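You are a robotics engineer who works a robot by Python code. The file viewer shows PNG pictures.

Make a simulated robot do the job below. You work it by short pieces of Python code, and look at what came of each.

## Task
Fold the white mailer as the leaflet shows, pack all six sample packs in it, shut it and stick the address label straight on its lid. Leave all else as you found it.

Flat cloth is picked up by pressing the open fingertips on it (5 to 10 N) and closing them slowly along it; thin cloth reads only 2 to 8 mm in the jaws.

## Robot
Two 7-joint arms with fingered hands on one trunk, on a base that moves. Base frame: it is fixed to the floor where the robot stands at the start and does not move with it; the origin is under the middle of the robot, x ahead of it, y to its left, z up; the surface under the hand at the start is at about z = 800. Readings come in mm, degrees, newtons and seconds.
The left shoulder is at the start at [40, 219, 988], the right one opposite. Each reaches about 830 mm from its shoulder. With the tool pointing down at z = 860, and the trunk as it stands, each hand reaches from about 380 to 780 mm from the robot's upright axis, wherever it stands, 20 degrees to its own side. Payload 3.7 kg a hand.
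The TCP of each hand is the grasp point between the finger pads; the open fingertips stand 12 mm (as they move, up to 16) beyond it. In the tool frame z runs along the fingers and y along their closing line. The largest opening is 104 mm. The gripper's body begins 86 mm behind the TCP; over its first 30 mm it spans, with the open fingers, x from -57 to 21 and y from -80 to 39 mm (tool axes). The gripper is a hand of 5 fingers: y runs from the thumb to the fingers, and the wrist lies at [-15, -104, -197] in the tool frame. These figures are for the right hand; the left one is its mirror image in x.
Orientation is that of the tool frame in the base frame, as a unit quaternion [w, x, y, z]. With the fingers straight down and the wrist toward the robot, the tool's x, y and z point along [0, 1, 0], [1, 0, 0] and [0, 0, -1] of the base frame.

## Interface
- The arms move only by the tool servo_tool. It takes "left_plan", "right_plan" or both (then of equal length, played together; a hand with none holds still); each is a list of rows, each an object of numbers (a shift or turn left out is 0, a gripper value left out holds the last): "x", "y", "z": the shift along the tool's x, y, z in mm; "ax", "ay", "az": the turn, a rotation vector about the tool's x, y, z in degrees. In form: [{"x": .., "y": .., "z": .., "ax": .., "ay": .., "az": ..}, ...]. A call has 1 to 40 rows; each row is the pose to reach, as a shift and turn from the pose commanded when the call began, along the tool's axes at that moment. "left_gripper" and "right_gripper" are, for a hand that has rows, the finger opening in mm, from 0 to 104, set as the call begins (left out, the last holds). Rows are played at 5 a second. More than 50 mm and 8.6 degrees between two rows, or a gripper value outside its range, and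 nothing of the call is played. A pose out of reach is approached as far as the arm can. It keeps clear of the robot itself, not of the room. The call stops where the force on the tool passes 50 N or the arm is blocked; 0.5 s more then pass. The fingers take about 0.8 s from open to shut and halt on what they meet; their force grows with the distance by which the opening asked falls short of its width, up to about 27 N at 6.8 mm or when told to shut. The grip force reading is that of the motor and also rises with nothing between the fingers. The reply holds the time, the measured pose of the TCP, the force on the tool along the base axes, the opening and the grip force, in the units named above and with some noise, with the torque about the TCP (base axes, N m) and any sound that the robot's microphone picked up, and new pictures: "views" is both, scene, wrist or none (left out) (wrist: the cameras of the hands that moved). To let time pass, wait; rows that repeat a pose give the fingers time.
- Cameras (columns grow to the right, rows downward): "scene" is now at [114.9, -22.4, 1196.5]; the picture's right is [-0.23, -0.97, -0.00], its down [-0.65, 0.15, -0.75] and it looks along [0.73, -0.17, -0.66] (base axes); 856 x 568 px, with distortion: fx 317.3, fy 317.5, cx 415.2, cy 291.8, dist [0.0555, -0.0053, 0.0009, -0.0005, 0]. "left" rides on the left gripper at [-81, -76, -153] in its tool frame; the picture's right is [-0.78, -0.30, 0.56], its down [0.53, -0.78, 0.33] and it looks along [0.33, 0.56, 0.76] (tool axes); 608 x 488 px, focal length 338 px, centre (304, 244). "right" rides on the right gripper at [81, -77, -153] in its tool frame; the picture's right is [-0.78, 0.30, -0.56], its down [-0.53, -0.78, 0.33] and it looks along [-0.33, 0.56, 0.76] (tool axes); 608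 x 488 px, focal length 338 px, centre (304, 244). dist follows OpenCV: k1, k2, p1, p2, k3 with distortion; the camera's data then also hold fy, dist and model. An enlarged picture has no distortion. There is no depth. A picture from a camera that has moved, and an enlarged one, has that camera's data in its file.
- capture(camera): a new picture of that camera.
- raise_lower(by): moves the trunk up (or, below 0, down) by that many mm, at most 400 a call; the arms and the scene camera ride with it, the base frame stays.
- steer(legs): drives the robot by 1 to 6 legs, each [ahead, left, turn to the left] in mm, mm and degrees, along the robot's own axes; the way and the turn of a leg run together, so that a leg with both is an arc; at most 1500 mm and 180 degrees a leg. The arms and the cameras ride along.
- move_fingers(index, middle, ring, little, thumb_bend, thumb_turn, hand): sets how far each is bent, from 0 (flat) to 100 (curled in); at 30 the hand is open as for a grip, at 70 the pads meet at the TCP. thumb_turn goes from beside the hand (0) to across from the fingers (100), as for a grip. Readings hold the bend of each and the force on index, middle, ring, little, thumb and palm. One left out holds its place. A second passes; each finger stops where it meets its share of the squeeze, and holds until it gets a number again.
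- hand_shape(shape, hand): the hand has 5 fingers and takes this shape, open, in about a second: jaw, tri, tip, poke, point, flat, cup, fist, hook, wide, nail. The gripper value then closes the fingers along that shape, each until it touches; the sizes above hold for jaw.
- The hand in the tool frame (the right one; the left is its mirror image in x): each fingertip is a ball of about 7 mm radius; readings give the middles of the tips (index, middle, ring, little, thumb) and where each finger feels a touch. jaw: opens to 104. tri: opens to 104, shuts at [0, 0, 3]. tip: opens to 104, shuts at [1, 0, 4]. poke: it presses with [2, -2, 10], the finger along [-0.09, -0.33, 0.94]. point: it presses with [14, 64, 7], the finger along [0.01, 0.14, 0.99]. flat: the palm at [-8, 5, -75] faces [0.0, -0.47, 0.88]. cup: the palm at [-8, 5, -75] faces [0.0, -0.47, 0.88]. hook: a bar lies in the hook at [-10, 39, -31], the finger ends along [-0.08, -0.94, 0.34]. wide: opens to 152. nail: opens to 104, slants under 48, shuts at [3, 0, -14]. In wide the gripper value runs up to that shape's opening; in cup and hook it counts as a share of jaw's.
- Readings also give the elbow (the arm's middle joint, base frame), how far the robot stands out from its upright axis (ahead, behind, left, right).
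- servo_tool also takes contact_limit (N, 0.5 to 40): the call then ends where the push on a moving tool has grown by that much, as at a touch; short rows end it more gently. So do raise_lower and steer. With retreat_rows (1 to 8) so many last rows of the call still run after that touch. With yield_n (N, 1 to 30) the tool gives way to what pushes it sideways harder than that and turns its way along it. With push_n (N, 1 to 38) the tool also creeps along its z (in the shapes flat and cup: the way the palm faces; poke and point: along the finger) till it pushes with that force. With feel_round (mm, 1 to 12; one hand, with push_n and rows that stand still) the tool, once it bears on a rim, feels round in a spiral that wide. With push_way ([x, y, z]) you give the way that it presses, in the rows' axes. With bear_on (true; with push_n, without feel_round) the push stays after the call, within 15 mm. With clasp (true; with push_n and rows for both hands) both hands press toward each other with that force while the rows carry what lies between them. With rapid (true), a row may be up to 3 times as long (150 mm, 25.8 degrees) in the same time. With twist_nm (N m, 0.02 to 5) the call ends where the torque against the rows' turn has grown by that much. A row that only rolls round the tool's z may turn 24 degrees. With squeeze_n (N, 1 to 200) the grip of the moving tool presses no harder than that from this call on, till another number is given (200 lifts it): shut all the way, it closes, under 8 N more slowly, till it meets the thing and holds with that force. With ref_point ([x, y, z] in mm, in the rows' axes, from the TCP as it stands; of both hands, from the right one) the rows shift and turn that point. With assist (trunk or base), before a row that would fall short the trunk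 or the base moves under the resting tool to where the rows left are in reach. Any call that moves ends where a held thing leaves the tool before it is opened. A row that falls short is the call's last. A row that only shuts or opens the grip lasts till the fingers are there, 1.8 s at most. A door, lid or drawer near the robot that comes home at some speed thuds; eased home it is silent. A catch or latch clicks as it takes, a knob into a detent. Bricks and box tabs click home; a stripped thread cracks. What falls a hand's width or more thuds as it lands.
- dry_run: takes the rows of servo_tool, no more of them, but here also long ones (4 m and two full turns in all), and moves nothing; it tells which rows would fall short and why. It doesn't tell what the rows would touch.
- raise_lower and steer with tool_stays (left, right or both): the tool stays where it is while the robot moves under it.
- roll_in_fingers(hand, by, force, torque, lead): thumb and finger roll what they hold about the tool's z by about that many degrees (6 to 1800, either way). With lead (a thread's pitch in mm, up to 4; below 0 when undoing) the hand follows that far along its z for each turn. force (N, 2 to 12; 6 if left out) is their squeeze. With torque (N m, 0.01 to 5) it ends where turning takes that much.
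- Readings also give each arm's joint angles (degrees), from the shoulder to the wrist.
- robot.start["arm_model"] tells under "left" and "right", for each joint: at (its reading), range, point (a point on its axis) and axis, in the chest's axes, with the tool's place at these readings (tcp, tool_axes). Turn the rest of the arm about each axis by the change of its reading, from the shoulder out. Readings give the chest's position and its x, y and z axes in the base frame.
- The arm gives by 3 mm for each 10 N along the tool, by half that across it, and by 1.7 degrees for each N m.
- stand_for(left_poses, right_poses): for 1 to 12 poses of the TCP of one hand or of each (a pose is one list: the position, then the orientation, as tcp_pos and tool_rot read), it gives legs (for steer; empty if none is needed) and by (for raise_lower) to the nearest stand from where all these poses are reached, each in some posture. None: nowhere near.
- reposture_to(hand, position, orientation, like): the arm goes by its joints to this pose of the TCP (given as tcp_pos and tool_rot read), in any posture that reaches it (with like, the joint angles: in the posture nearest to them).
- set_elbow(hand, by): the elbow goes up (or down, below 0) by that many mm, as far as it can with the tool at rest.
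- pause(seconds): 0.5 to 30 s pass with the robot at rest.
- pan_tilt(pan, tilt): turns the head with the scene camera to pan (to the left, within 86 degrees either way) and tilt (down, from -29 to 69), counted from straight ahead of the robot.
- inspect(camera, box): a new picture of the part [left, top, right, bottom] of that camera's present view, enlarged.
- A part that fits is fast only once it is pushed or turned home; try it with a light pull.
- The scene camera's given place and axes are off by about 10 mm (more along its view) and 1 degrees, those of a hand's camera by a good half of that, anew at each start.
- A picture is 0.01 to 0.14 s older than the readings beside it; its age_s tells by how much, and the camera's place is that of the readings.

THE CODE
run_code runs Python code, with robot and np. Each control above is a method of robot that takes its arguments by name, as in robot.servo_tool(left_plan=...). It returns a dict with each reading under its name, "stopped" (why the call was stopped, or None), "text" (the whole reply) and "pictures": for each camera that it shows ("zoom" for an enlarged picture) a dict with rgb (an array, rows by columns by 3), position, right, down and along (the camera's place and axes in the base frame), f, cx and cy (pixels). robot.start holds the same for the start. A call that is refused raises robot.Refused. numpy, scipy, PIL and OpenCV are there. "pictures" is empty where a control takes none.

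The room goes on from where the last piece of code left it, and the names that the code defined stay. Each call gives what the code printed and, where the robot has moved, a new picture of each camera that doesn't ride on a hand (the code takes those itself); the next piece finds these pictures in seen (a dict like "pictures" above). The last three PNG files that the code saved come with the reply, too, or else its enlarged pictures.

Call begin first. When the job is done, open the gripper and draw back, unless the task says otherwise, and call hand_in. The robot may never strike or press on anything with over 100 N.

Request:
begin()

```text
The code runs in /workdir/runs/start0.
time_s: 0.0
left_tcp_pos: [542.0, 125.1, 1018.6]
left_tool_rot: [-0.001, 0.707, 0.707, 0.0]
left_ft_force: [0.4, -1.2, 0.0]
left_wrist_torque: [0.0, 0.0, 0.0]
left_width: 103.4
left_finger_force: 0.1
left_shape: jaw
left_bend: [30.0, 30.0, 30.0, 30.0, 30.0, 97.0]
left_finger forces: [0.0, 0.1, 0.0, 0.0, 0.0, 0.0]
left_fingertips: [[-6.0, 58.7, 3.4], [10.5, 59.0, 4.1], [27.2, 60.3, 0.1], [43.0, 57.5, -19.2], [0.0, -58.5, 1.3]]
left_joint angles: [90.3, 20.9, -43.4, 89.1, 51.4, -115.3, 44.8]
left_elbow: [342.6, 319.6, 1003.1]
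right_tcp_pos: [434.4, -233.6, 995.4]
right_tool_rot: [-0.001, 0.707, 0.707, -0.001]
right_ft_force: [0.1, 0.4, -0.3]
right_wrist_torque: [0.0, 0.02, -0.02]
right_width: 103.8
right_finger_force: 0.1
right_shape: jaw
right_bend: [30.0, 30.0, 30.0, 30.0, 30.0, 97.0]
right_finger forces: [0.0, 0.1, 0.0, 0.1, 0.0, 0.1]
right_fingertips: [[5.2, 58.0, 3.1], [-10.8, 58.4, 4.0], [-27.9, 59.0, 0.5], [-42.9, 56.7, -19.1], [-0.3, -59.0, 1.7]]
right_joint angles: [88.7, 49.9, -43.0, 116.7, -105.5, 113.8, -126.4]
right_elbow: [256.6, -455.0, 998.7]
trunk travel left (down, up): [-225.0, 246.0]
robot x, y, heading: [1.2, -4.5, -0.0]
stands out: [617.0, 427.0, 396.0, 532.0]
chest position: [2.1, -0.9, 986.3]
chest axes: [[1.0, 0.0, -0.0017], [0.0, 1.0, 0.0007], [0.0017, -0.0007, 1.0]]
head pan, tilt: [-13.1, 41.5]
at 0 s; pictures: scene
```

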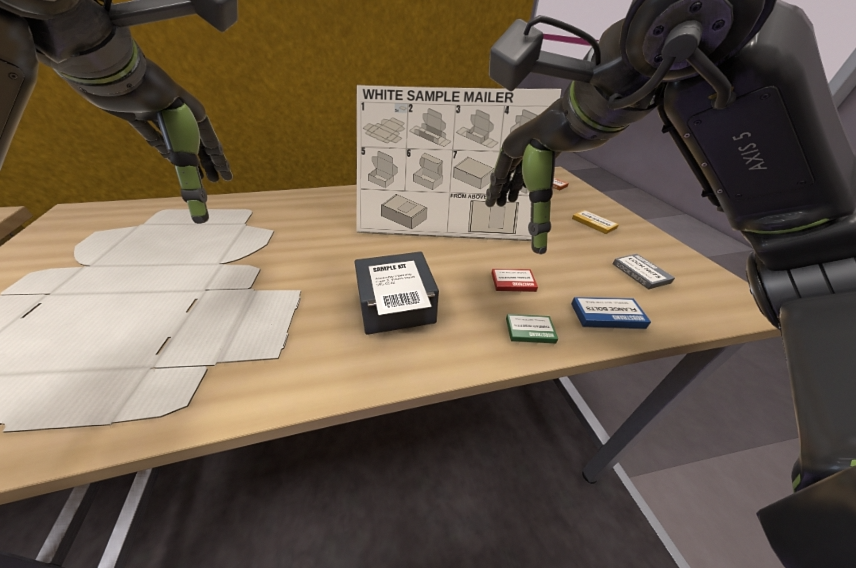

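```python
print(robot.start.keys())
print(robot.start['arm_model'])
r=robot.inspect(camera='scene',box=[345,75,575,250])
print(r['text'])
print({k:v for k,v in r['pictures']['zoom'].items() if k!='rgb'}, r['pictures']['zoom']['rgb'].shape)
```

```text
dict_keys(['stopped', 'text', 'time_s', 'left_tcp_pos', 'left_tool_rot', 'left_ft_force', 'left_wrist_torque', 'left_width', 'left_finger_force', 'left_shape', 'left_bend', 'left_finger forces', 'left_fingertips', 'left_joint angles', 'left_elbow', 'right_tcp_pos', 'right_tool_rot', 'right_ft_force', 'right_wrist_torque', 'right_width', 'right_finger_force', 'right_shape', 'right_bend', 'right_finger forces', 'right_fingertips', 'right_joint angles', 'right_elbow', 'trunk travel left (down, up)', 'robot x, y, heading', 'stands out', 'chest position', 'chest axes', 'head pan, tilt', 'pictures', 'arm_model'])
{'left': {'at': [90.28, 20.94, -43.41, 89.11, 51.37, -115.27, 44.76], 'range': [[-66.0, 170.0], [-23.0, 147.0], [-147.0, 147.0], [2.0, 144.0], [-164.0, 164.0], [-115.0, 115.0], [-172.0, 172.0]], 'point': [[38.3, 151.3, 0.5], [38.3, 219.8, 0.5], [127.2, 253.9, 1.1], [339.3, 320.4, 17.0], [381.9, 268.2, 85.1], [432.7, 141.6, 230.2], [465.8, 141.5, 186.3]], 'axis': [[0.0, -1.0, 0.0007], [-0.0067, 0.0007, 1.0], [-0.934, -0.3573, -0.006], [0.2642, -0.6789, -0.685], [-0.2552, 0.6357, -0.7285], [-0.5616, -0.7108, -0.4235], [-0.6027, 0.0009, 0.7979]], 'slides': [False, False, False, False, False, False, False], 'tcp': [537.4, 126.4, 33.1], 'tool_axes': [[-0.0003, 1.0, -0.0013], [1.0, 0.0003, 0.0012], [0.0012, -0.0013, -1.0]]}, 'right': {'at': [88.72, 49.91, -43.01, 116.74, -105.46, 113.77, -126.41], 'range': [[-66.0, 170.0], [-23.0, 147.0], [-147.0, 147.0], [2.0, 144.0], [-164.0, 164.0], [-115.0, 115.0], [-172.0, 172.0]], 'point':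 [[38.3, -149.9, 0.8], [38.3, -218.4, 0.8], [99.5, -291.2, -0.4], [253.2, -452.3, 11.2], [287.3, -393.0, 78.2], [325.1, -246.2, 207.4], [358.3, -246.3, 163.5]], 'axis': [[0.0, -1.0, 0.0007], [-0.0206, -0.0007, -0.9998], [0.6438, -0.7651, -0.0127], [-0.5453, -0.4703, 0.6939], [0.1898, 0.737, 0.6487], [-0.6416, 0.5932, -0.4863], [0.6037, -0.0006, -0.7972]], 'slides': [False, False, False, False, False, False, False], 'tcp': [430.0, -231.4, 10.4], 'tool_axes': [[0.0, 1.0, -0.0007], [1.0, 0.0, 0.0024], [0.0024, -0.0007, -1.0]]}}
3.33 times; it has an f, cx and cy of its own
{'position': array([ 114.9,  -22.4, 1196.5]), 'right': array([-2.260e-01, -9.741e-01, -3.000e-04]), 'down': array([-0.6467,  0.1502, -0.7478]), 'along': array([ 0.7285, -0.1688, -0.6639]), 'f': 1057.7, 'cx': 281.5, 'cy': 705.9, 'age_s': 0.043} (569, 856, 3)
at 0 s; pictures: 002_zoom.png
```

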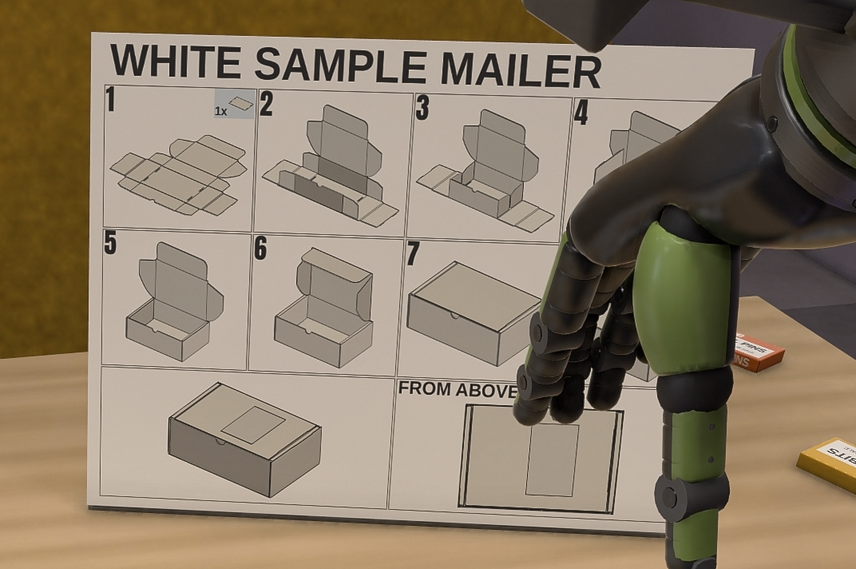

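```python
import numpy as np, cv2, time
from scipy.spatial.transform import Rotation as Rot, Slerp
from PIL import Image
np.set_printoptions(precision=1,suppress=True,linewidth=160)
def q2R(q): return Rot.from_quat([q[1],q[2],q[3],q[0]]).as_matrix()
def R2q(R):
    q=Rot.from_matrix(R).as_quat(); return [float(q[3]),float(q[0]),float(q[1]),float(q[2])]
S={'last':robot.start}
def upd(r):
    for k,v in r.items():
        if k not in('pictures',): S[k]=v
    return r
upd(robot.start)
def pose(h): return np.array(S[h+'_tcp_pos'],float), q2R(S[h+'_tool_rot'])
CMD={h:pose(h) for h in('left','right')}
def row_of(p0,R0,p,R):
    d=R0.T@(np.array(p,float)-p0); a=Rot.from_matrix(R0.T@R).as_rotvec(degrees=True)
    return dict(x=float(d[0]),y=float(d[1]),z=float(d[2]),ax=float(a[0]),ay=float(a[1]),az=float(a[2]))
def interp(p0,R0,p1,R1,step=40,astep=7.5,n=None):
    ang=np.degrees(Rot.from_matrix(R0.T@R1).magnitude())
    if n is None: n=max(1,int(np.ceil(max(np.linalg.norm(np.array(p1)-p0)/step,ang/astep))))
    rv=Rot.from_matrix(R0.T@R1).as_rotvec()
    return [(p0+(np.array(p1,float)-p0)*(i/n),R0@Rot.from_rotvec(rv*i/n).as_matrix()) for i in range(1,n+1)]
def brief(r,hs=('left','right')):
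    s='t=%.1f stopped=%s'%(r.get('time_s',0),r.get('stopped'))
    for h in hs:
        if h+'_tcp_pos' in r:
            s+='\n %s p=%s q=%s F=%s w=%s ff=%s'%(h,r[h+'_tcp_pos'],r[h+'_tool_rot'],r.get(h+'_ft_force'),r.get(h+'_width'),r.get(h+'_finger forces'))
    print(s)
R_DOWN=np.array([[0,1,0],[1,0,0],[0,0,-1]],float).T
r=robot.servo_tool(right_plan=[row_of(*pose('right'),p,R) for p,R in interp(*pose('right'),[380,-420,1060],R_DOWN)],views='scene')
upd(r); print(r['text'])
r=robot.inspect(camera='scene',box=[345,75,575,250])
```

```text
time_s: 2.4
left_tcp_pos: [541.9, 124.9, 1018.6]
left_tool_rot: [-0.002, 0.707, 0.707, 0.0]
left_ft_force: [0.0, 0.0, -0.2]
left_wrist_torque: [0.0, -0.02, -0.01]
left_width: 103.4
left_finger_force: 0.0
left_shape: jaw
left_bend: [30.0, 30.0, 30.0, 30.0, 30.0, 97.0]
left_finger forces: [0.0, 0.0, 0.0, 0.0, 0.1, 0.1]
left_fingertips: [[-6.0, 58.7, 3.4], [10.5, 59.0, 4.1], [27.2, 60.3, 0.1], [43.0, 57.5, -19.2], [0.0, -58.5, 1.3]]
left_joint angles: [90.8, 20.7, -43.4, 88.4, 51.5, -115.4, 44.4]
left_elbow: [343.9, 319.6, 1001.0]
right_tcp_pos: [379.1, -420.3, 1061.6]
right_tool_rot: [-0.001, 0.707, 0.707, 0.0]
right_ft_force: [0.2, -0.3, -0.1]
right_wrist_torque: [0.03, 0.01, 0.0]
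right_width: 103.8
right_finger_force: 0.1
right_shape: jaw
right_bend: [30.0, 30.0, 30.0, 30.0, 30.0, 97.0]
right_finger forces: [0.1, 0.0, 0.0, 0.1, 0.0, 0.1]
right_fingertips: [[5.2, 58.0, 3.1], [-10.8, 58.4, 4.0], [-27.9, 59.0, 0.5], [-42.9, 56.7, -19.1], [-0.3, -59.0, 1.7]]
right_joint angles: [105.8, 75.7, -49.5, 100.8, -91.5, 110.5, -157.0]
right_elbow: [122.8, -523.5, 1022.0]
right joints allow a turn about the tool's z of: [90.0, -10.0]
trunk travel left (down, up): [-225.0, 246.0]
robot x, y, heading: [1.2, -4.5, -0.0]
stands out: [617.0, 429.0, 394.0, 591.0]
chest position: [1.0, -1.2, 983.7]
chest axes: [[1.0, 0.0, -0.0012], [0.0, 1.0, 0.0014], [0.0012, -0.0014, 1.0]]
head pan, tilt: [-13.1, 41.5]
at 2 s; pictures: scene, 004_zoom.png
```

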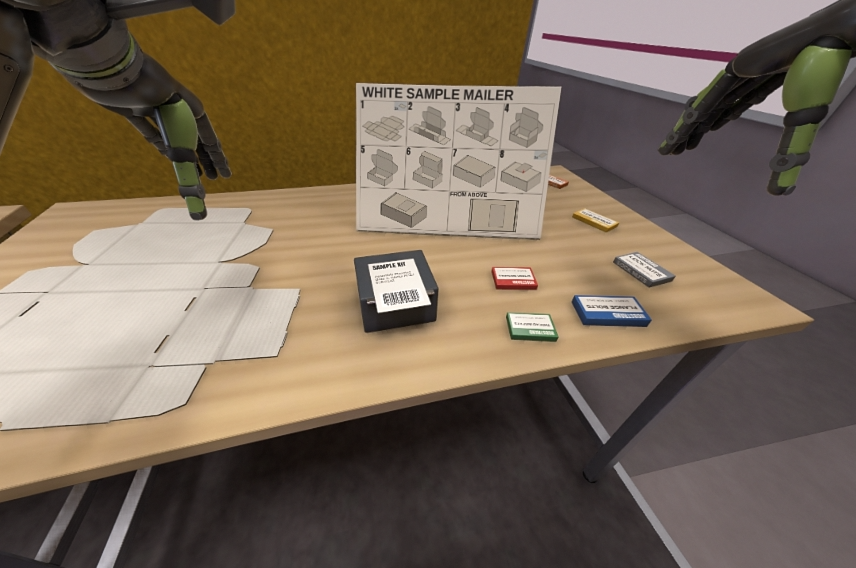

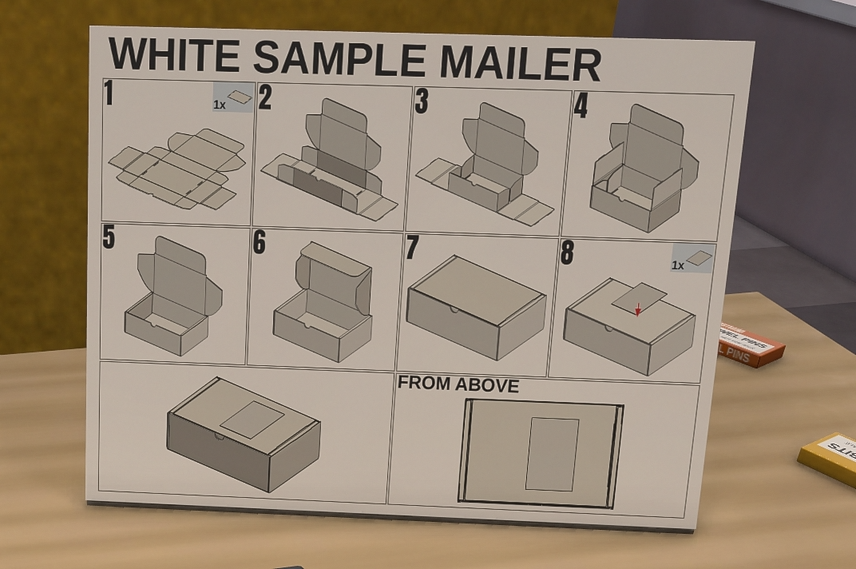

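```python
def save(name,im): Image.fromarray(np.ascontiguousarray(im)).save(name)
r=robot.inspect(camera='scene',box=[355,95,460,160]); save('a.png',r['pictures']['zoom']['rgb'])
r=robot.inspect(camera='scene',box=[450,98,560,165]); save('b.png',r['pictures']['zoom']['rgb'])
r=robot.inspect(camera='scene',box=[355,140,460,205]); save('c.png',r['pictures']['zoom']['rgb'])
```

```text
at 2 s; pictures: a.png, b.png, c.png
```

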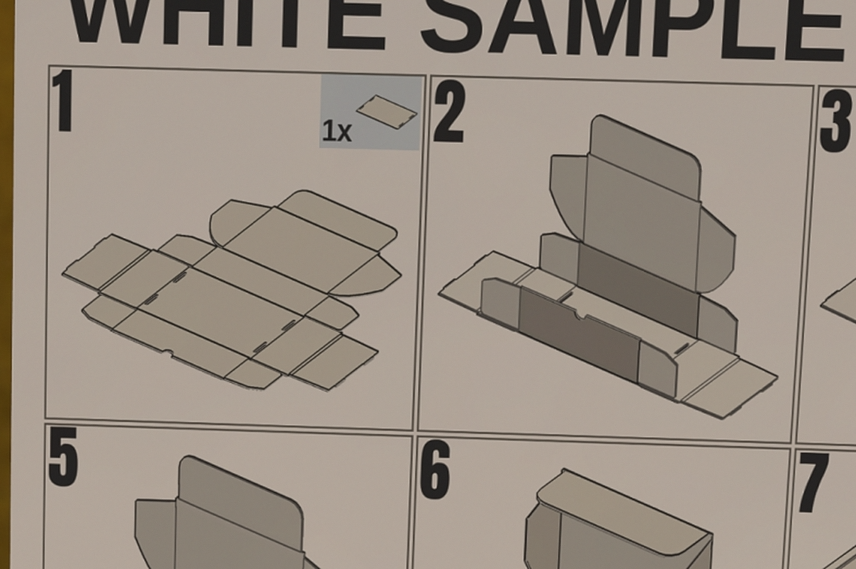

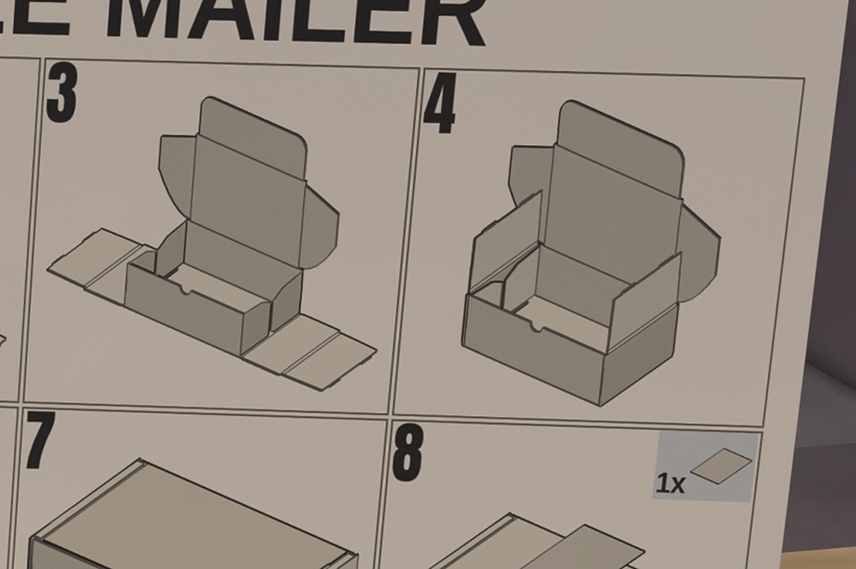

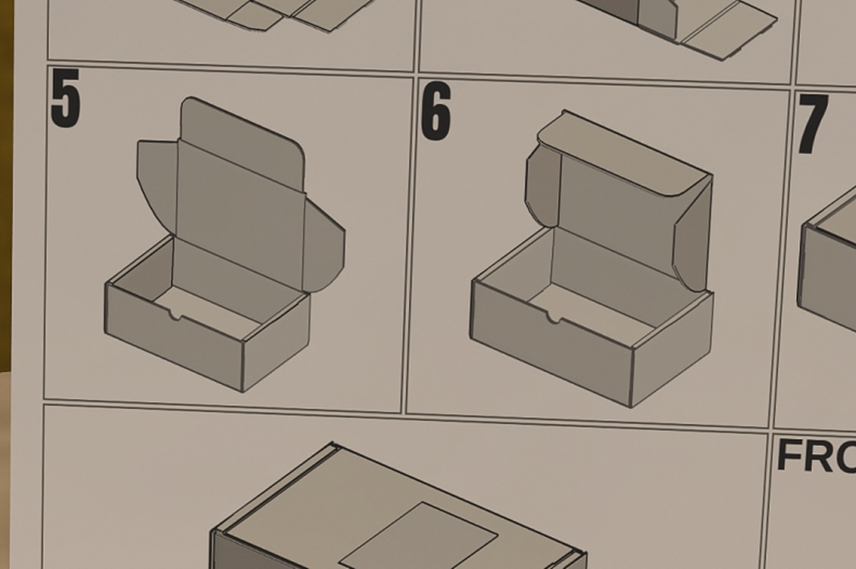

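```python
r=robot.inspect(camera='scene',box=[440,145,560,240]); save('a.png',r['pictures']['zoom']['rgb'])
r=robot.inspect(camera='scene',box=[335,240,465,340]); save('b.png',r['pictures']['zoom']['rgb'])
r=robot.inspect(camera='scene',box=[470,165,720,355]); save('c.png',r['pictures']['zoom']['rgb'])
```

```text
at 2 s; pictures: a.png, b.png, c.png
```

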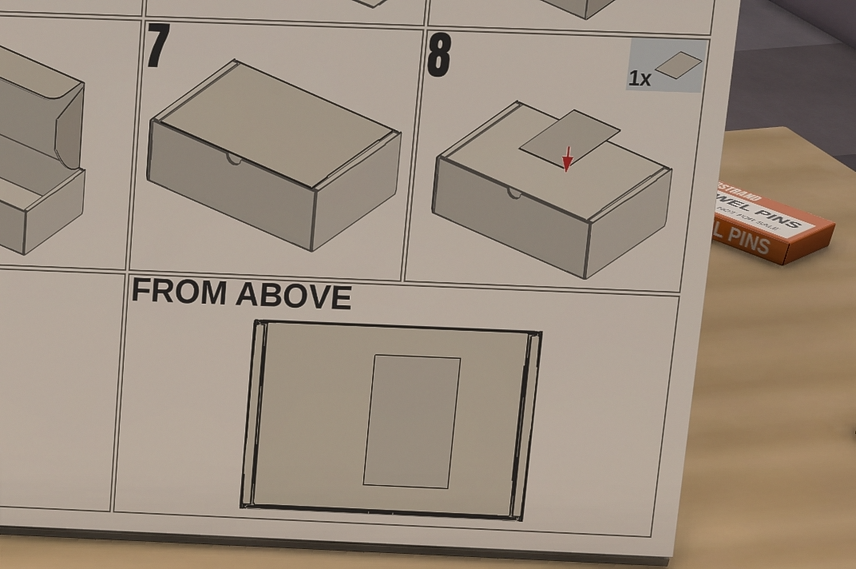

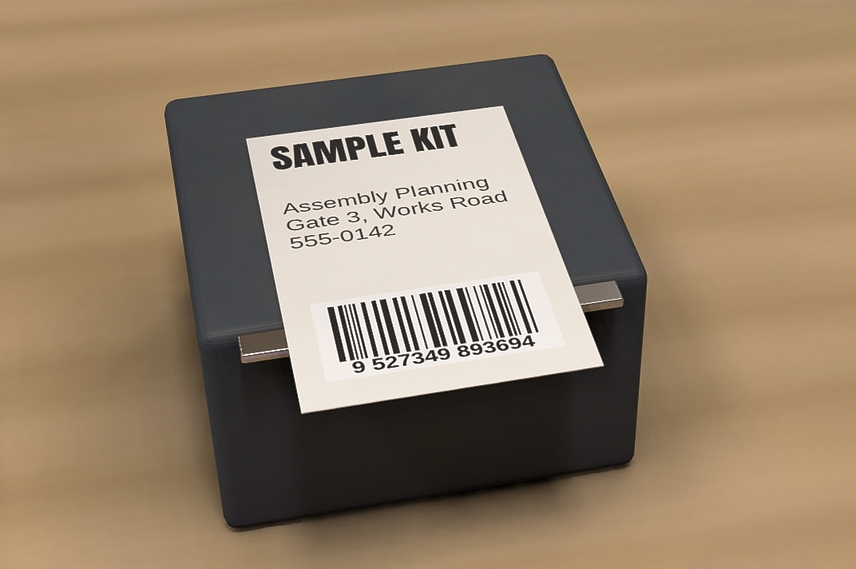

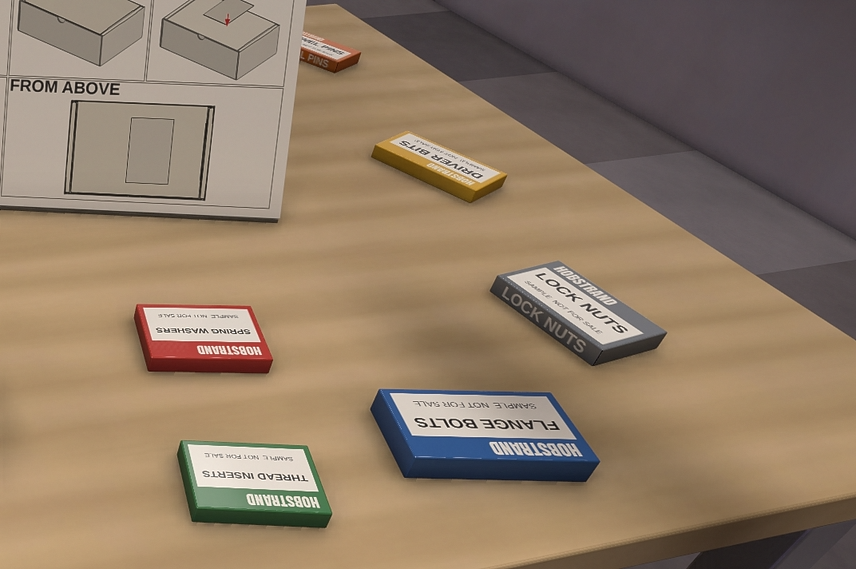

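```python
r=robot.servo_tool(left_plan=[row_of(*pose('left'),p,R) for p,R in interp(*pose('left'),[420,420,1100],R_DOWN)],views='none');upd(r);brief(r)
r=robot.pan_tilt(pan=25,tilt=45);upd(r); print({k:v for k,v in r['pictures']['scene'].items() if k!='rgb'})
```

```text
t=4.8 stopped=None
 left p=[417.7, 420.6, 1095.5] q=[0.0, 0.707, 0.707, 0.0] F=[0.5, 0.1, -0.1] w=103.7 ff=[0.0, 0.0, 0.1, 0.0, 0.0, 0.0]
 right p=[377.9, -419.7, 1060.6] q=[-0.001, 0.707, 0.707, 0.0] F=[0.2, -0.2, 0.7] w=103.8 ff=[0.0, 0.0, 0.1, 0.0, 0.0, 0.0]
{'position': array([ 103.6,   38.8, 1187.6]), 'right': array([ 0.4, -0.9, -0. ]), 'down': array([-0.6, -0.3, -0.7]), 'along': array([ 0.6,  0.3, -0.7]), 'f': 317.3, 'cx': 415.2, 'cy': 291.8, 'fy': 317.5, 'dist': array([ 0.1, -0. ,  0. , -0. ,  0. ]), 'model': 'radial', 'age_s': 0.048}
at 6 s; pictures: scene
```

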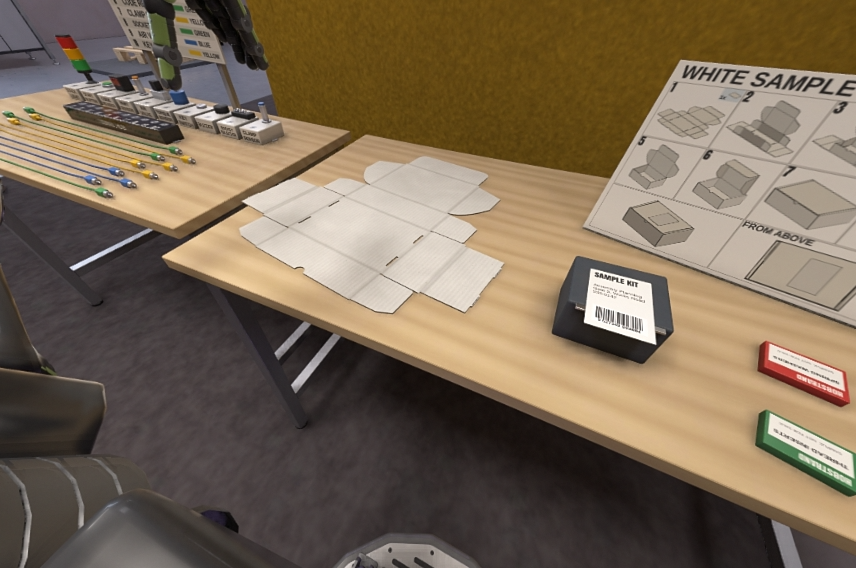

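```python
np.set_printoptions(precision=2,suppress=True,linewidth=160)
def camK(c):
    K=np.array([[c['f'],0,c['cx']],[0,c.get('fy',c['f']),c['cy']],[0,0,1]],float)
    d=np.array(c['dist'],float) if c.get('dist') is not None else np.zeros(5)
    Rc=np.array([c['right'],c['down'],c['along']],float)
    u,s,vt=np.linalg.svd(Rc); Rc=u@vt
    return K,d,Rc,np.array(c['position'],float)
def ray(c,uv):
    K,d,Rc,p=camK(c)
    n=cv2.undistortPoints(np.array(uv,float).reshape(-1,1,2),K,d).reshape(-1,2)
    v=np.c_[n,np.ones(len(n))]@Rc
    return p,v/np.linalg.norm(v,axis=1,keepdims=True)
def bp(c,uv,z=800):
    p,v=ray(c,uv); t=(z-p[2])/v[:,2]; o=p+v*t[:,None]
    return o[0] if np.ndim(uv)==1 else o
def proj(c,P):
    K,d,Rc,p=camK(c); Q=(np.array(P,float).reshape(-1,3)-p)@Rc.T
    x=Q[:,0]/Q[:,2]; y=Q[:,1]/Q[:,2]; r2=x*x+y*y
    k=1+d[0]*r2+d[1]*r2**2+d[4]*r2**3
    xd=x*k+2*d[2]*x*y+d[3]*(r2+2*x*x); yd=y*k+d[2]*(r2+2*y*y)+2*d[3]*x*y
    uv=np.c_[K[0,0]*xd+K[0,2],K[1,1]*yd+K[1,2]]
    uv[(Q[:,2]<=1)|(r2>6)]=-1e4
    return uv[0] if np.ndim(P)==1 else uv
def tri(obs):
    A=np.zeros((3,3));b=np.zeros(3);rs=[]
    for c,uv in obs:
        p,v=ray(c,uv);v=v[0];M=np.eye(3)-np.outer(v,v);A+=M;b+=M@p;rs.append((p,M))
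    X=np.linalg.solve(A,b); return X,[float(np.linalg.norm(M@(X-p))) for p,M in rs]
def topview(c,x0,x1,y0,y1,z=800,s=1.5,grid=50):
    # image up = +x, left = +y
    H=int((x1-x0)*s);W=int((y1-y0)*s)
    xs=x1-(np.arange(H)+.5)/s; ys=y1-(np.arange(W)+.5)/s
    X,Y=np.meshgrid(xs,ys,indexing='ij')
    uv=proj(c,np.c_[X.ravel(),Y.ravel(),np.full(X.size,z)]).reshape(H,W,2).astype(np.float32)
    im=cv2.remap(np.ascontiguousarray(c['rgb']),uv[...,0],uv[...,1],cv2.INTER_CUBIC)
    if grid:
        ov=im.copy()
        for x in range(int(np.ceil(x0/grid)*grid),int(x1)+1,grid):
            v=int(round((x1-x)*s));cv2.line(ov,(0,v),(W,v),(0,120,255),1);cv2.putText(im,str(x),(2,v-2),0,.4,(255,0,0),1);cv2.putText(ov,str(x),(2,v-2),0,.4,(255,0,0),1)
        for y in range(int(np.ceil(y0/grid)*grid),int(y1)+1,grid):
            u=int(round((y1-y)*s));cv2.line(ov,(u,0),(u,H),(0,120,255),1);cv2.putText(im,str(y),(u+2,12),0,.4,(255,0,0),1);cv2.putText(ov,str(y),(u+2,12),0,.4,(255,0,0),1)
        im=cv2.addWeighted(im,.7,ov,.3,0)
    return im
c=robot.inspect(camera='scene',box=[220,135,520,335])['pictures']['zoom']
save('a.png',c['rgb'])
save('b.png',topview(c,300,850,-50,600))
c0=robot.capture(camera='scene')['pictures']['scene']
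save('c.png',topview(c0,250,1000,-400,800,s=0.9))
```

```text
at 6 s; pictures: a.png, b.png, c.png
```

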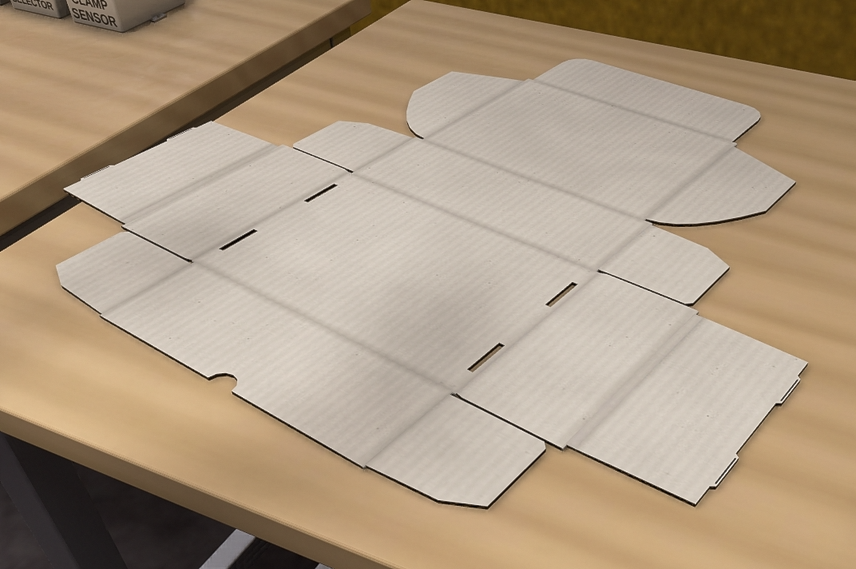

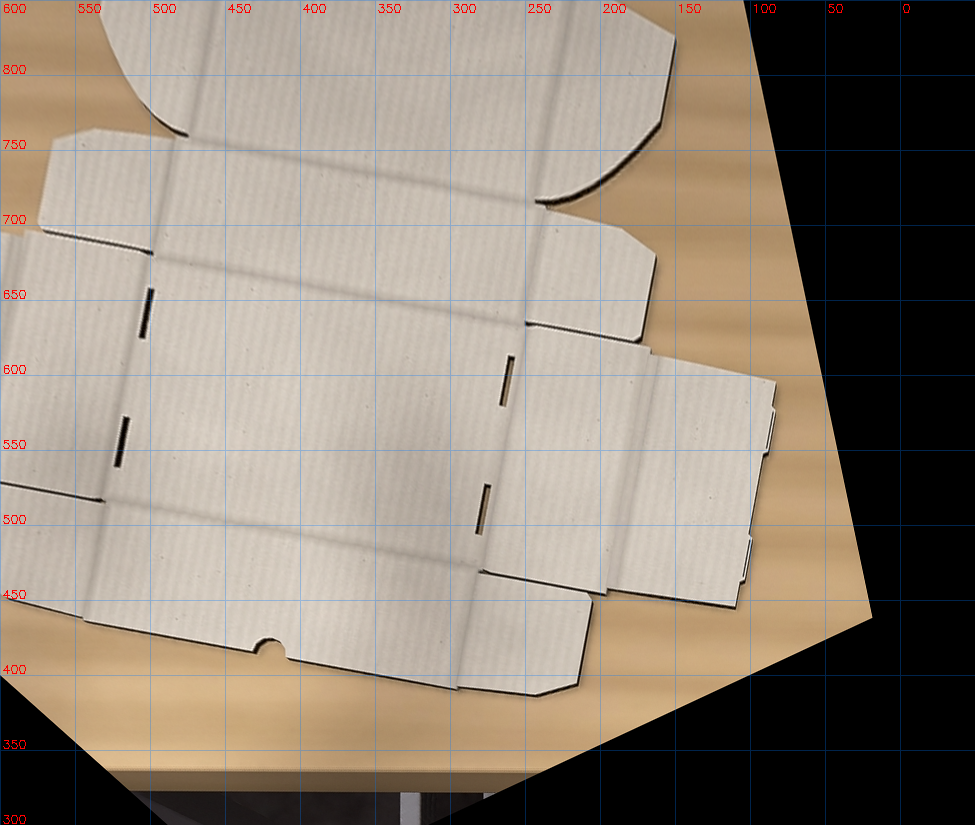

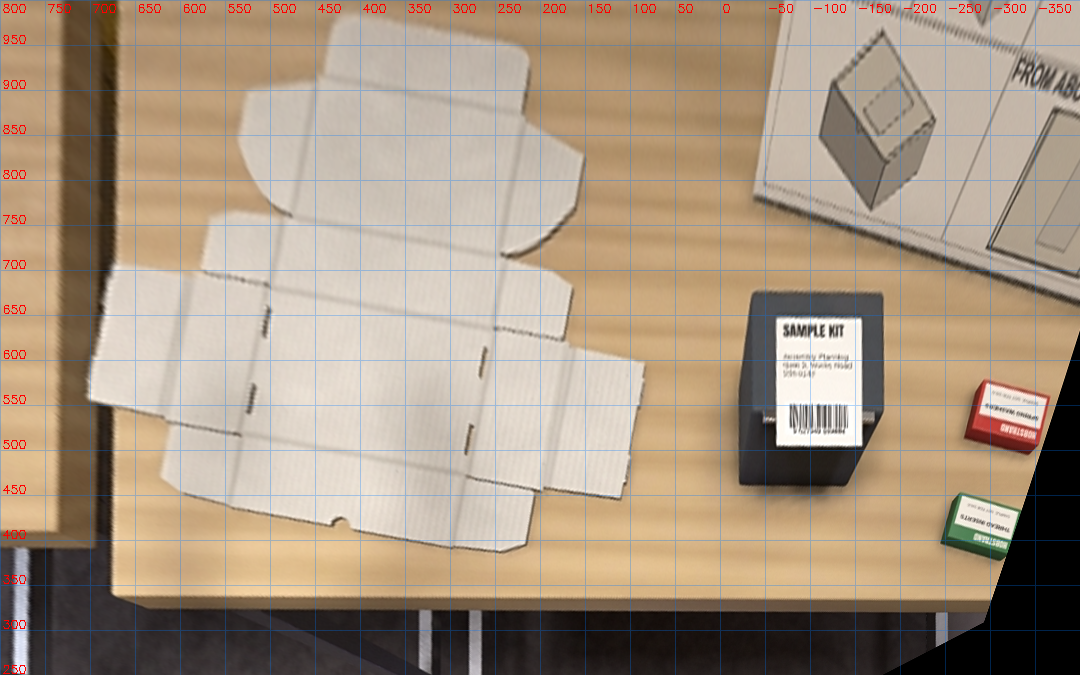

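```python
r=robot.pan_tilt(pan=80,tilt=50);upd(r); save('a.png',r['pictures']['scene']['rgb'])
r=robot.pan_tilt(pan=20,tilt=69);upd(r); save('b.png',r['pictures']['scene']['rgb']); save('c.png',topview(r['pictures']['scene'],-300,1000,-500,1100,z=0,s=0.6,grid=100))
r=robot.pan_tilt(pan=-60,tilt=45);upd(r)
```

```text
at 12 s; pictures: scene, a.png, b.png, c.png
```

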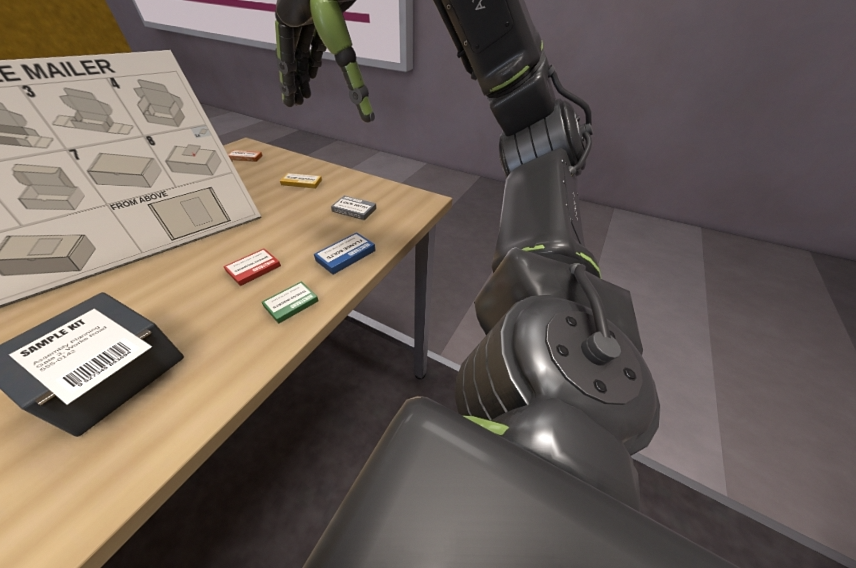

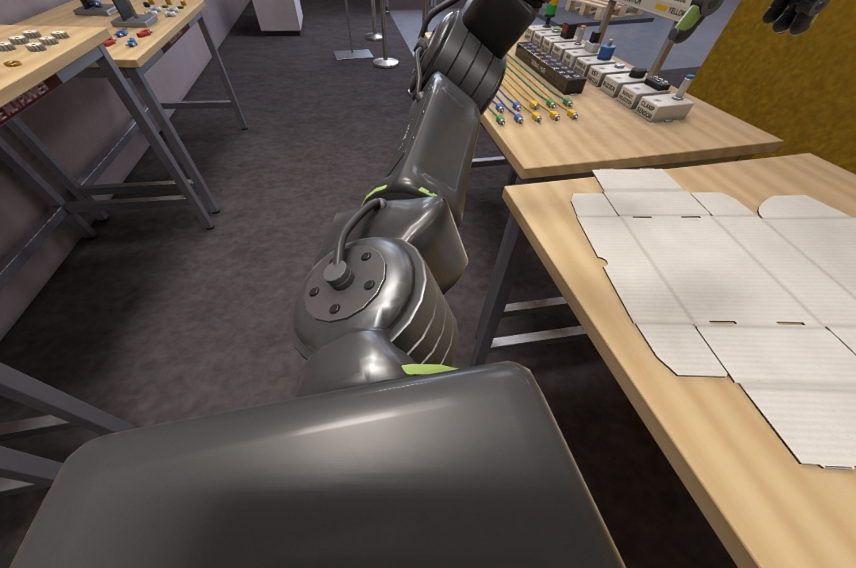

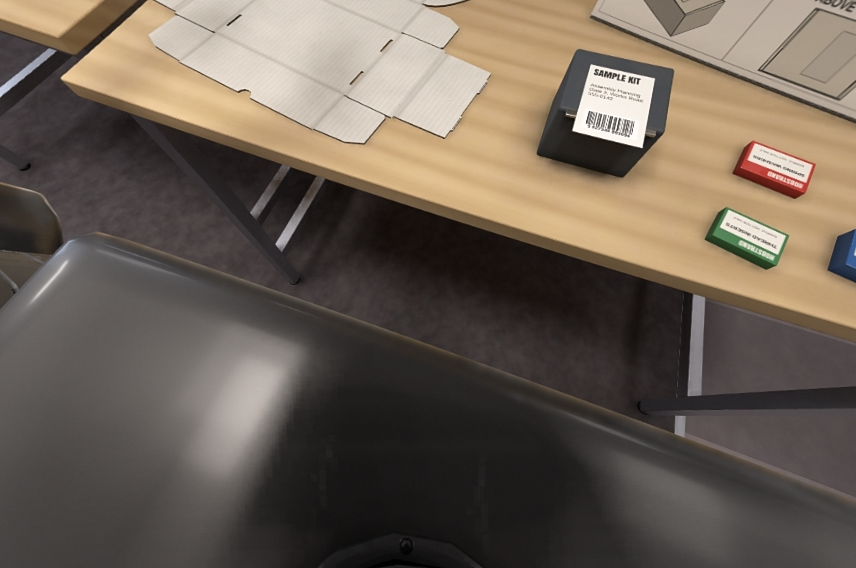

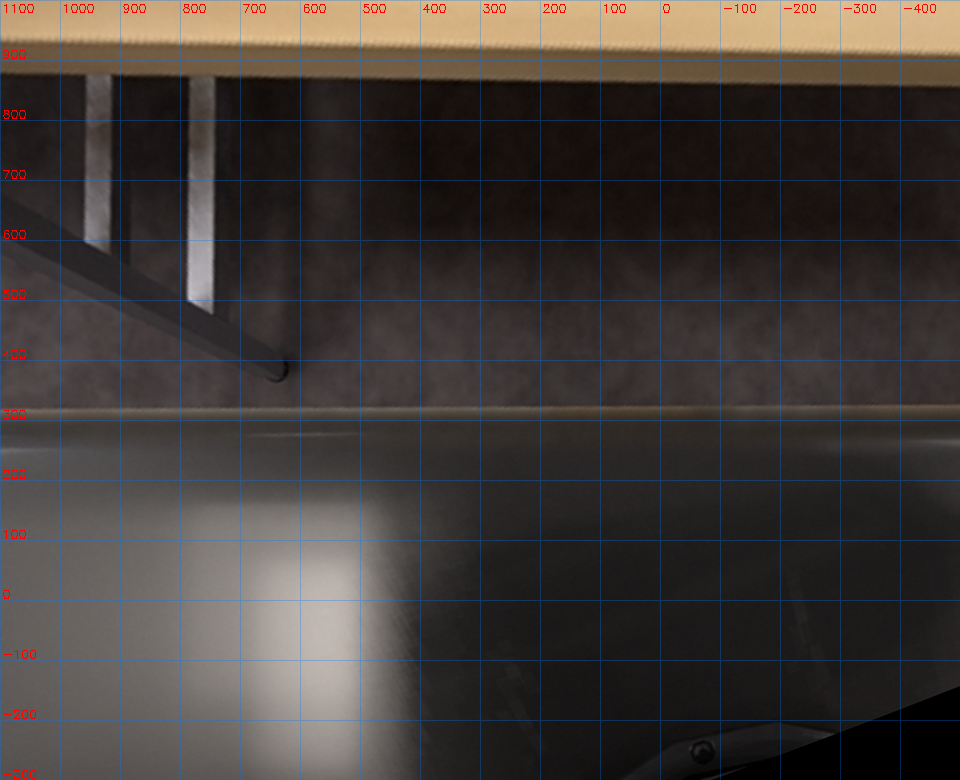

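```python
r=robot.pan_tilt(pan=0,tilt=45);upd(r)
r=robot.steer(legs=[[0,370,0]]);upd(r);print(r['text'])
c=r['pictures']['scene']
save('a.png',topview(c,300,1050,0,750,s=1.3))
save('b.png',robot.capture(camera='left')['pictures']['left']['rgb'])
```

```text
time_s: 15.7
left_tcp_pos: [421.0, 788.4, 1096.9]
left_tool_rot: [0.0, 0.71, 0.705, 0.0]
left_ft_force: [-0.3, -0.4, 0.6]
left_wrist_torque: [0.02, 0.0, 0.01]
left_width: 103.7
left_finger_force: 0.1
left_shape: jaw
left_bend: [30.0, 30.0, 30.0, 30.0, 30.0, 97.0]
left_finger forces: [0.0, 0.0, 0.1, 0.1, 0.0, 0.0]
left_fingertips: [[-6.0, 58.7, 3.4], [10.5, 59.0, 4.1], [27.2, 60.3, 0.1], [43.0, 57.5, -19.2], [0.0, -58.5, 1.3]]
left_joint angles: [111.7, 66.3, -53.3, 88.5, 82.9, -112.3, 18.8]
left_elbow: [168.4, 876.8, 1044.5]
right_tcp_pos: [376.5, -50.0, 1061.5]
right_tool_rot: [-0.001, 0.71, 0.704, 0.0]
right_ft_force: [0.3, 0.2, -0.1]
right_wrist_torque: [0.0, 0.03, 0.0]
right_width: 103.8
right_finger_force: 0.0
right_shape: jaw
right_bend: [30.0, 30.0, 30.0, 30.0, 30.0, 97.0]
right_finger forces: [0.0, 0.0, 0.1, 0.0, 0.1, 0.1]
right_fingertips: [[5.2, 58.0, 3.1], [-10.8, 58.4, 4.0], [-27.9, 59.0, 0.5], [-42.9, 56.7, -19.1], [-0.3, -59.0, 1.7]]
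right_joint angles: [105.9, 75.9, -49.9, 100.8, -91.4, 110.2, -157.1]
right_elbow: [125.0, -151.0, 1023.3]
trunk travel left (down, up): [-222.0, 250.0]
robot x, y, heading: [-1.1, 371.8, -0.3]
stands out: [493.0, 429.0, 570.0, 592.0]
chest position: [1.4, 371.6, 984.2]
chest axes: [[1.0, -0.0054, -0.0002], [0.0054, 1.0, 0.0014], [0.0002, -0.0014, 1.0]]
head pan, tilt: [0.0, 45.1]
at 16 s; pictures: scene, a.png, b.png
```

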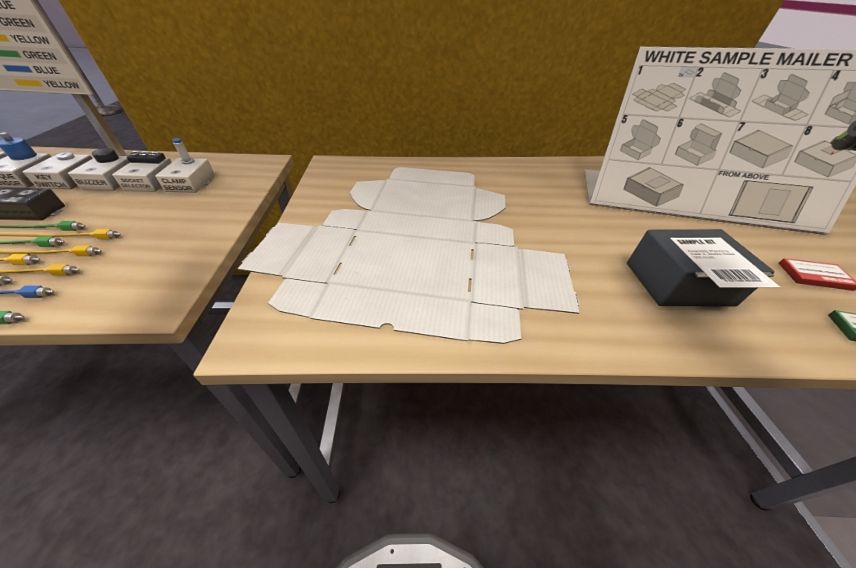

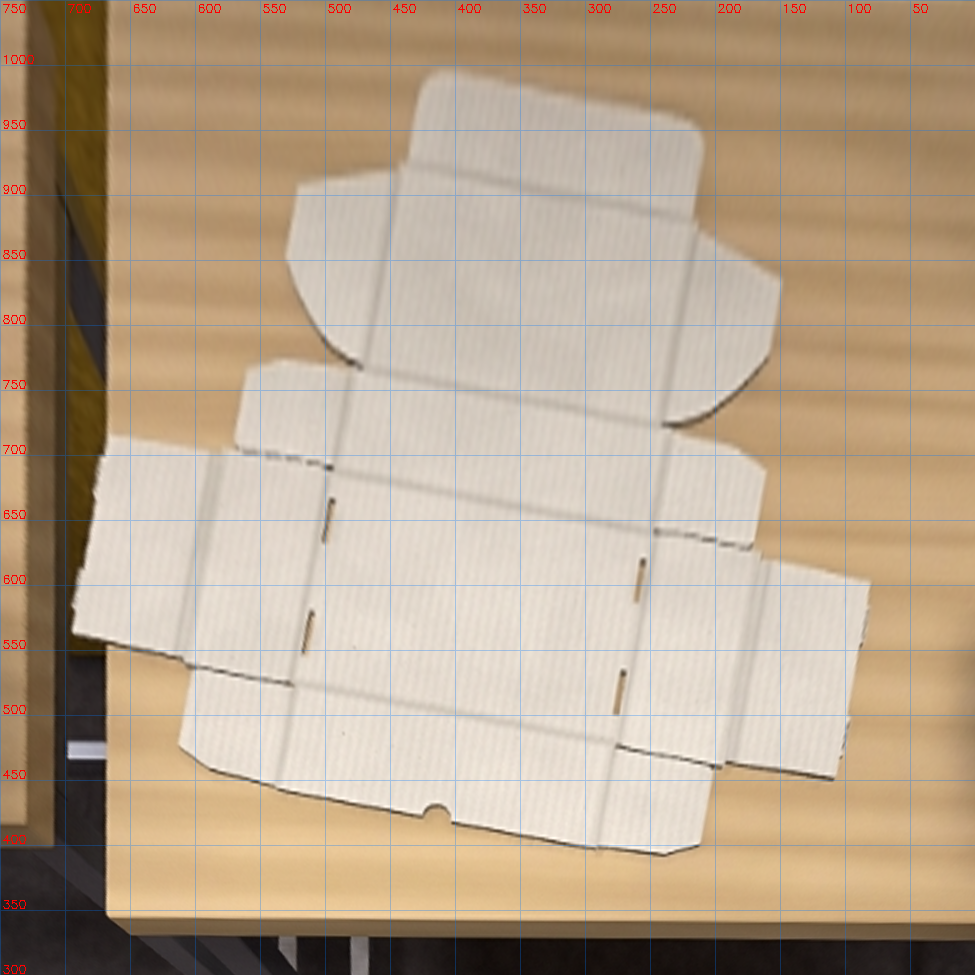

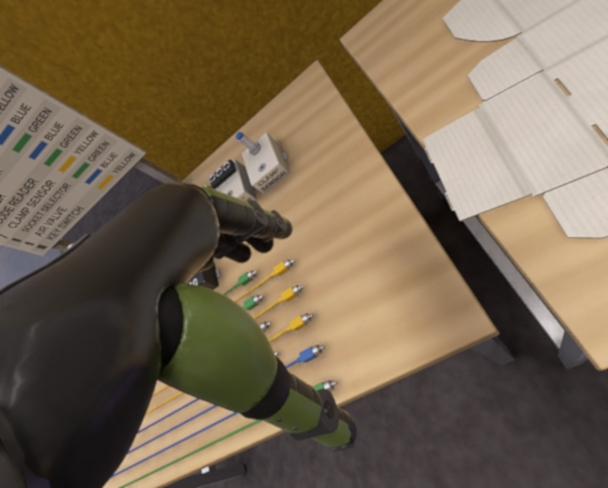

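```python
from scipy.optimize import least_squares
AM=robot.start['arm_model']
def chest():
    return np.array(S['chest position'],float), np.array(S['chest axes'],float).T
def fk_chest(h,q):
    m=AM[h]; T=np.eye(4); pts=[]
    for i in range(7):
        a=np.array(m['axis'][i]);a/=np.linalg.norm(a);p=np.array(m['point'][i])
        pts.append(T[:3,:3]@p+T[:3,3])
        Rr=Rot.from_rotvec(a*np.radians(q[i]-m['at'][i])).as_matrix()
        Ti=np.eye(4);Ti[:3,:3]=Rr;Ti[:3,3]=p-Rr@p;T=T@Ti
    return T[:3,:3]@np.array(m['tcp'])+T[:3,3], T[:3,:3]@np.array(m['tool_axes']).T, np.array(pts)
def fk(h,q,ch=None):
    cp,cR=ch or chest(); p,R,pts=fk_chest(h,q)
    return cp+cR@p,cR@R,cp+pts@cR.T
def ik(h,p,R,q0=None,ch=None,margin=2,wreg=0.02):
    m=AM[h];rg=np.array(m['range']);q0=np.array(S[h+'_joint angles'] if q0 is None else q0,float)
    lo=rg[:,0]+margin;hi=rg[:,1]-margin;q0c=np.clip(q0,lo+1e-3,hi-1e-3)
    def f(q):
        pp,RR,_=fk(h,q,ch)
        return np.r_[pp-p,4*Rot.from_matrix(RR@R.T).as_rotvec(degrees=True),wreg*(q-q0)]
    s=least_squares(f,q0c,bounds=(lo,hi),max_nfev=60)
    return s.x,np.linalg.norm(s.fun[:3]),np.linalg.norm(s.fun[3:6])/4
for h in('left','right'):
    p,R,pts=fk(h,S[h+'_joint angles']);print(h,p,S[h+'_tcp_pos'],R2q(R));print(pts)
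def Rx(a):return Rot.from_euler('x',a,degrees=True).as_matrix()
def Ry(a):return Rot.from_euler('y',a,degrees=True).as_matrix()
def Rz(a):return Rot.from_euler('z',a,degrees=True).as_matrix()
def sync(*hs):
    for h in hs or('left','right'): CMD[h]=pose(h)
sync()
def play(left=None,right=None,quiet=False,**kw):
    """left/right: lists of absolute (p,R)"""
    pl={'left':left,'right':right};n=max(len(v) for v in pl.values() if v)
    for h in pl:
        if pl[h] and len(pl[h])<n: pl[h]=list(pl[h])+[pl[h][-1]]*(n-len(pl[h]))
    r=None
    for i0 in range(0,n,40):
        a={}
        for h,v in pl.items():
            if v: a[h+'_plan']=[row_of(*CMD[h],p,R) for p,R in v[i0:i0+40]]
        r=upd(robot.servo_tool(**a,**kw))
        for h,v in pl.items():
            if v:
                p,R=v[i0:i0+40][-1]; CMD[h]=(np.array(p,float),R)
        extra=[l for l in r['text'].split('\n') if any(w in l for w in('short','sound','heard','stop','click','thud','reach'))]
        if extra: print('  !!',extra)
        if r['stopped']:
            sync(*[h for h in pl if pl[h]]);break
    if not quiet: brief(r,[h for h in pl if pl[h]])
    return r
def line(h,p=None,R=None,step=40,astep=7.5,n=None,frm=None):
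    p0,R0=frm or CMD[h]
    return interp(p0,R0,p0 if p is None else np.array(p,float),R0 if R is None else R,step,astep,n)
def go(h,p=None,R=None,step=40,astep=7.5,**kw):
    return play(**{h:line(h,p,R,step,astep)},**kw)
def dry(h,path):
    r=robot.dry_run(**{h+'_plan':[row_of(*CMD[h],p,R) for p,R in path]});print(r['text']);return r
def cap(cam='scene',name=None):
    c=robot.capture(camera=cam)['pictures'][cam]
    if name: save(name,c['rgb'])
    return c
def zoom(box,name=None,cam='scene'):
    c=robot.inspect(camera=cam,box=[int(b) for b in box])['pictures']['zoom']
    if name: save(name,c['rgb'])
    return c
dry('right',[([450,250,950],R_DOWN)])
dry('left',[([450,550,950],R_DOWN)])
```

```text
left [ 418.9   788.96 1097.85] [421.0, 788.4, 1096.9] [0.000555636272343415, 0.7096099455023533, 0.7045943740837296, 0.0004295602838316973]
[[  40.52  522.69  984.9 ]
 [  40.87  591.19  985.  ]
 [  76.8   678.21  999.27]
 [ 169.9   874.46 1049.07]
 [ 221.11  864.74 1129.45]
 [ 314.26  804.73 1294.93]
 [ 347.39  804.42 1251.05]]
right [ 374.75  -49.32 1062.71] [376.5, -50.0, 1061.5] [-0.00023538240453403685, 0.7091079317825458, 0.7050996948840098, 0.000553129894515016]
[[  38.89  221.49  984.78]
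 [  38.53  152.99  984.69]
 [  60.26   60.61  991.  ]
 [ 121.82 -151.4  1022.25]
 [ 173.68 -135.94 1101.24]
 [ 270.17  -63.92 1259.9 ]
 [ 303.26  -64.1  1215.92]]
every row is in reach
right fingertips at the last pose, as now bent (base frame): [[508.0, 256.0, 946.0], [509.0, 239.0, 945.0], [509.0, 222.0, 949.0], [507.0, 207.0, 968.0], [391.0, 250.0, 947.0]]
every row is in reach
left fingertips at the last pose, as now bent (base frame): [[507.0, 545.0, 947.0], [508.0, 562.0, 946.0], [509.0, 579.0, 950.0], [506.0, 594.0, 969.0], [390.0, 551.0, 948.0]]
at 16 s; pictures: scene
```

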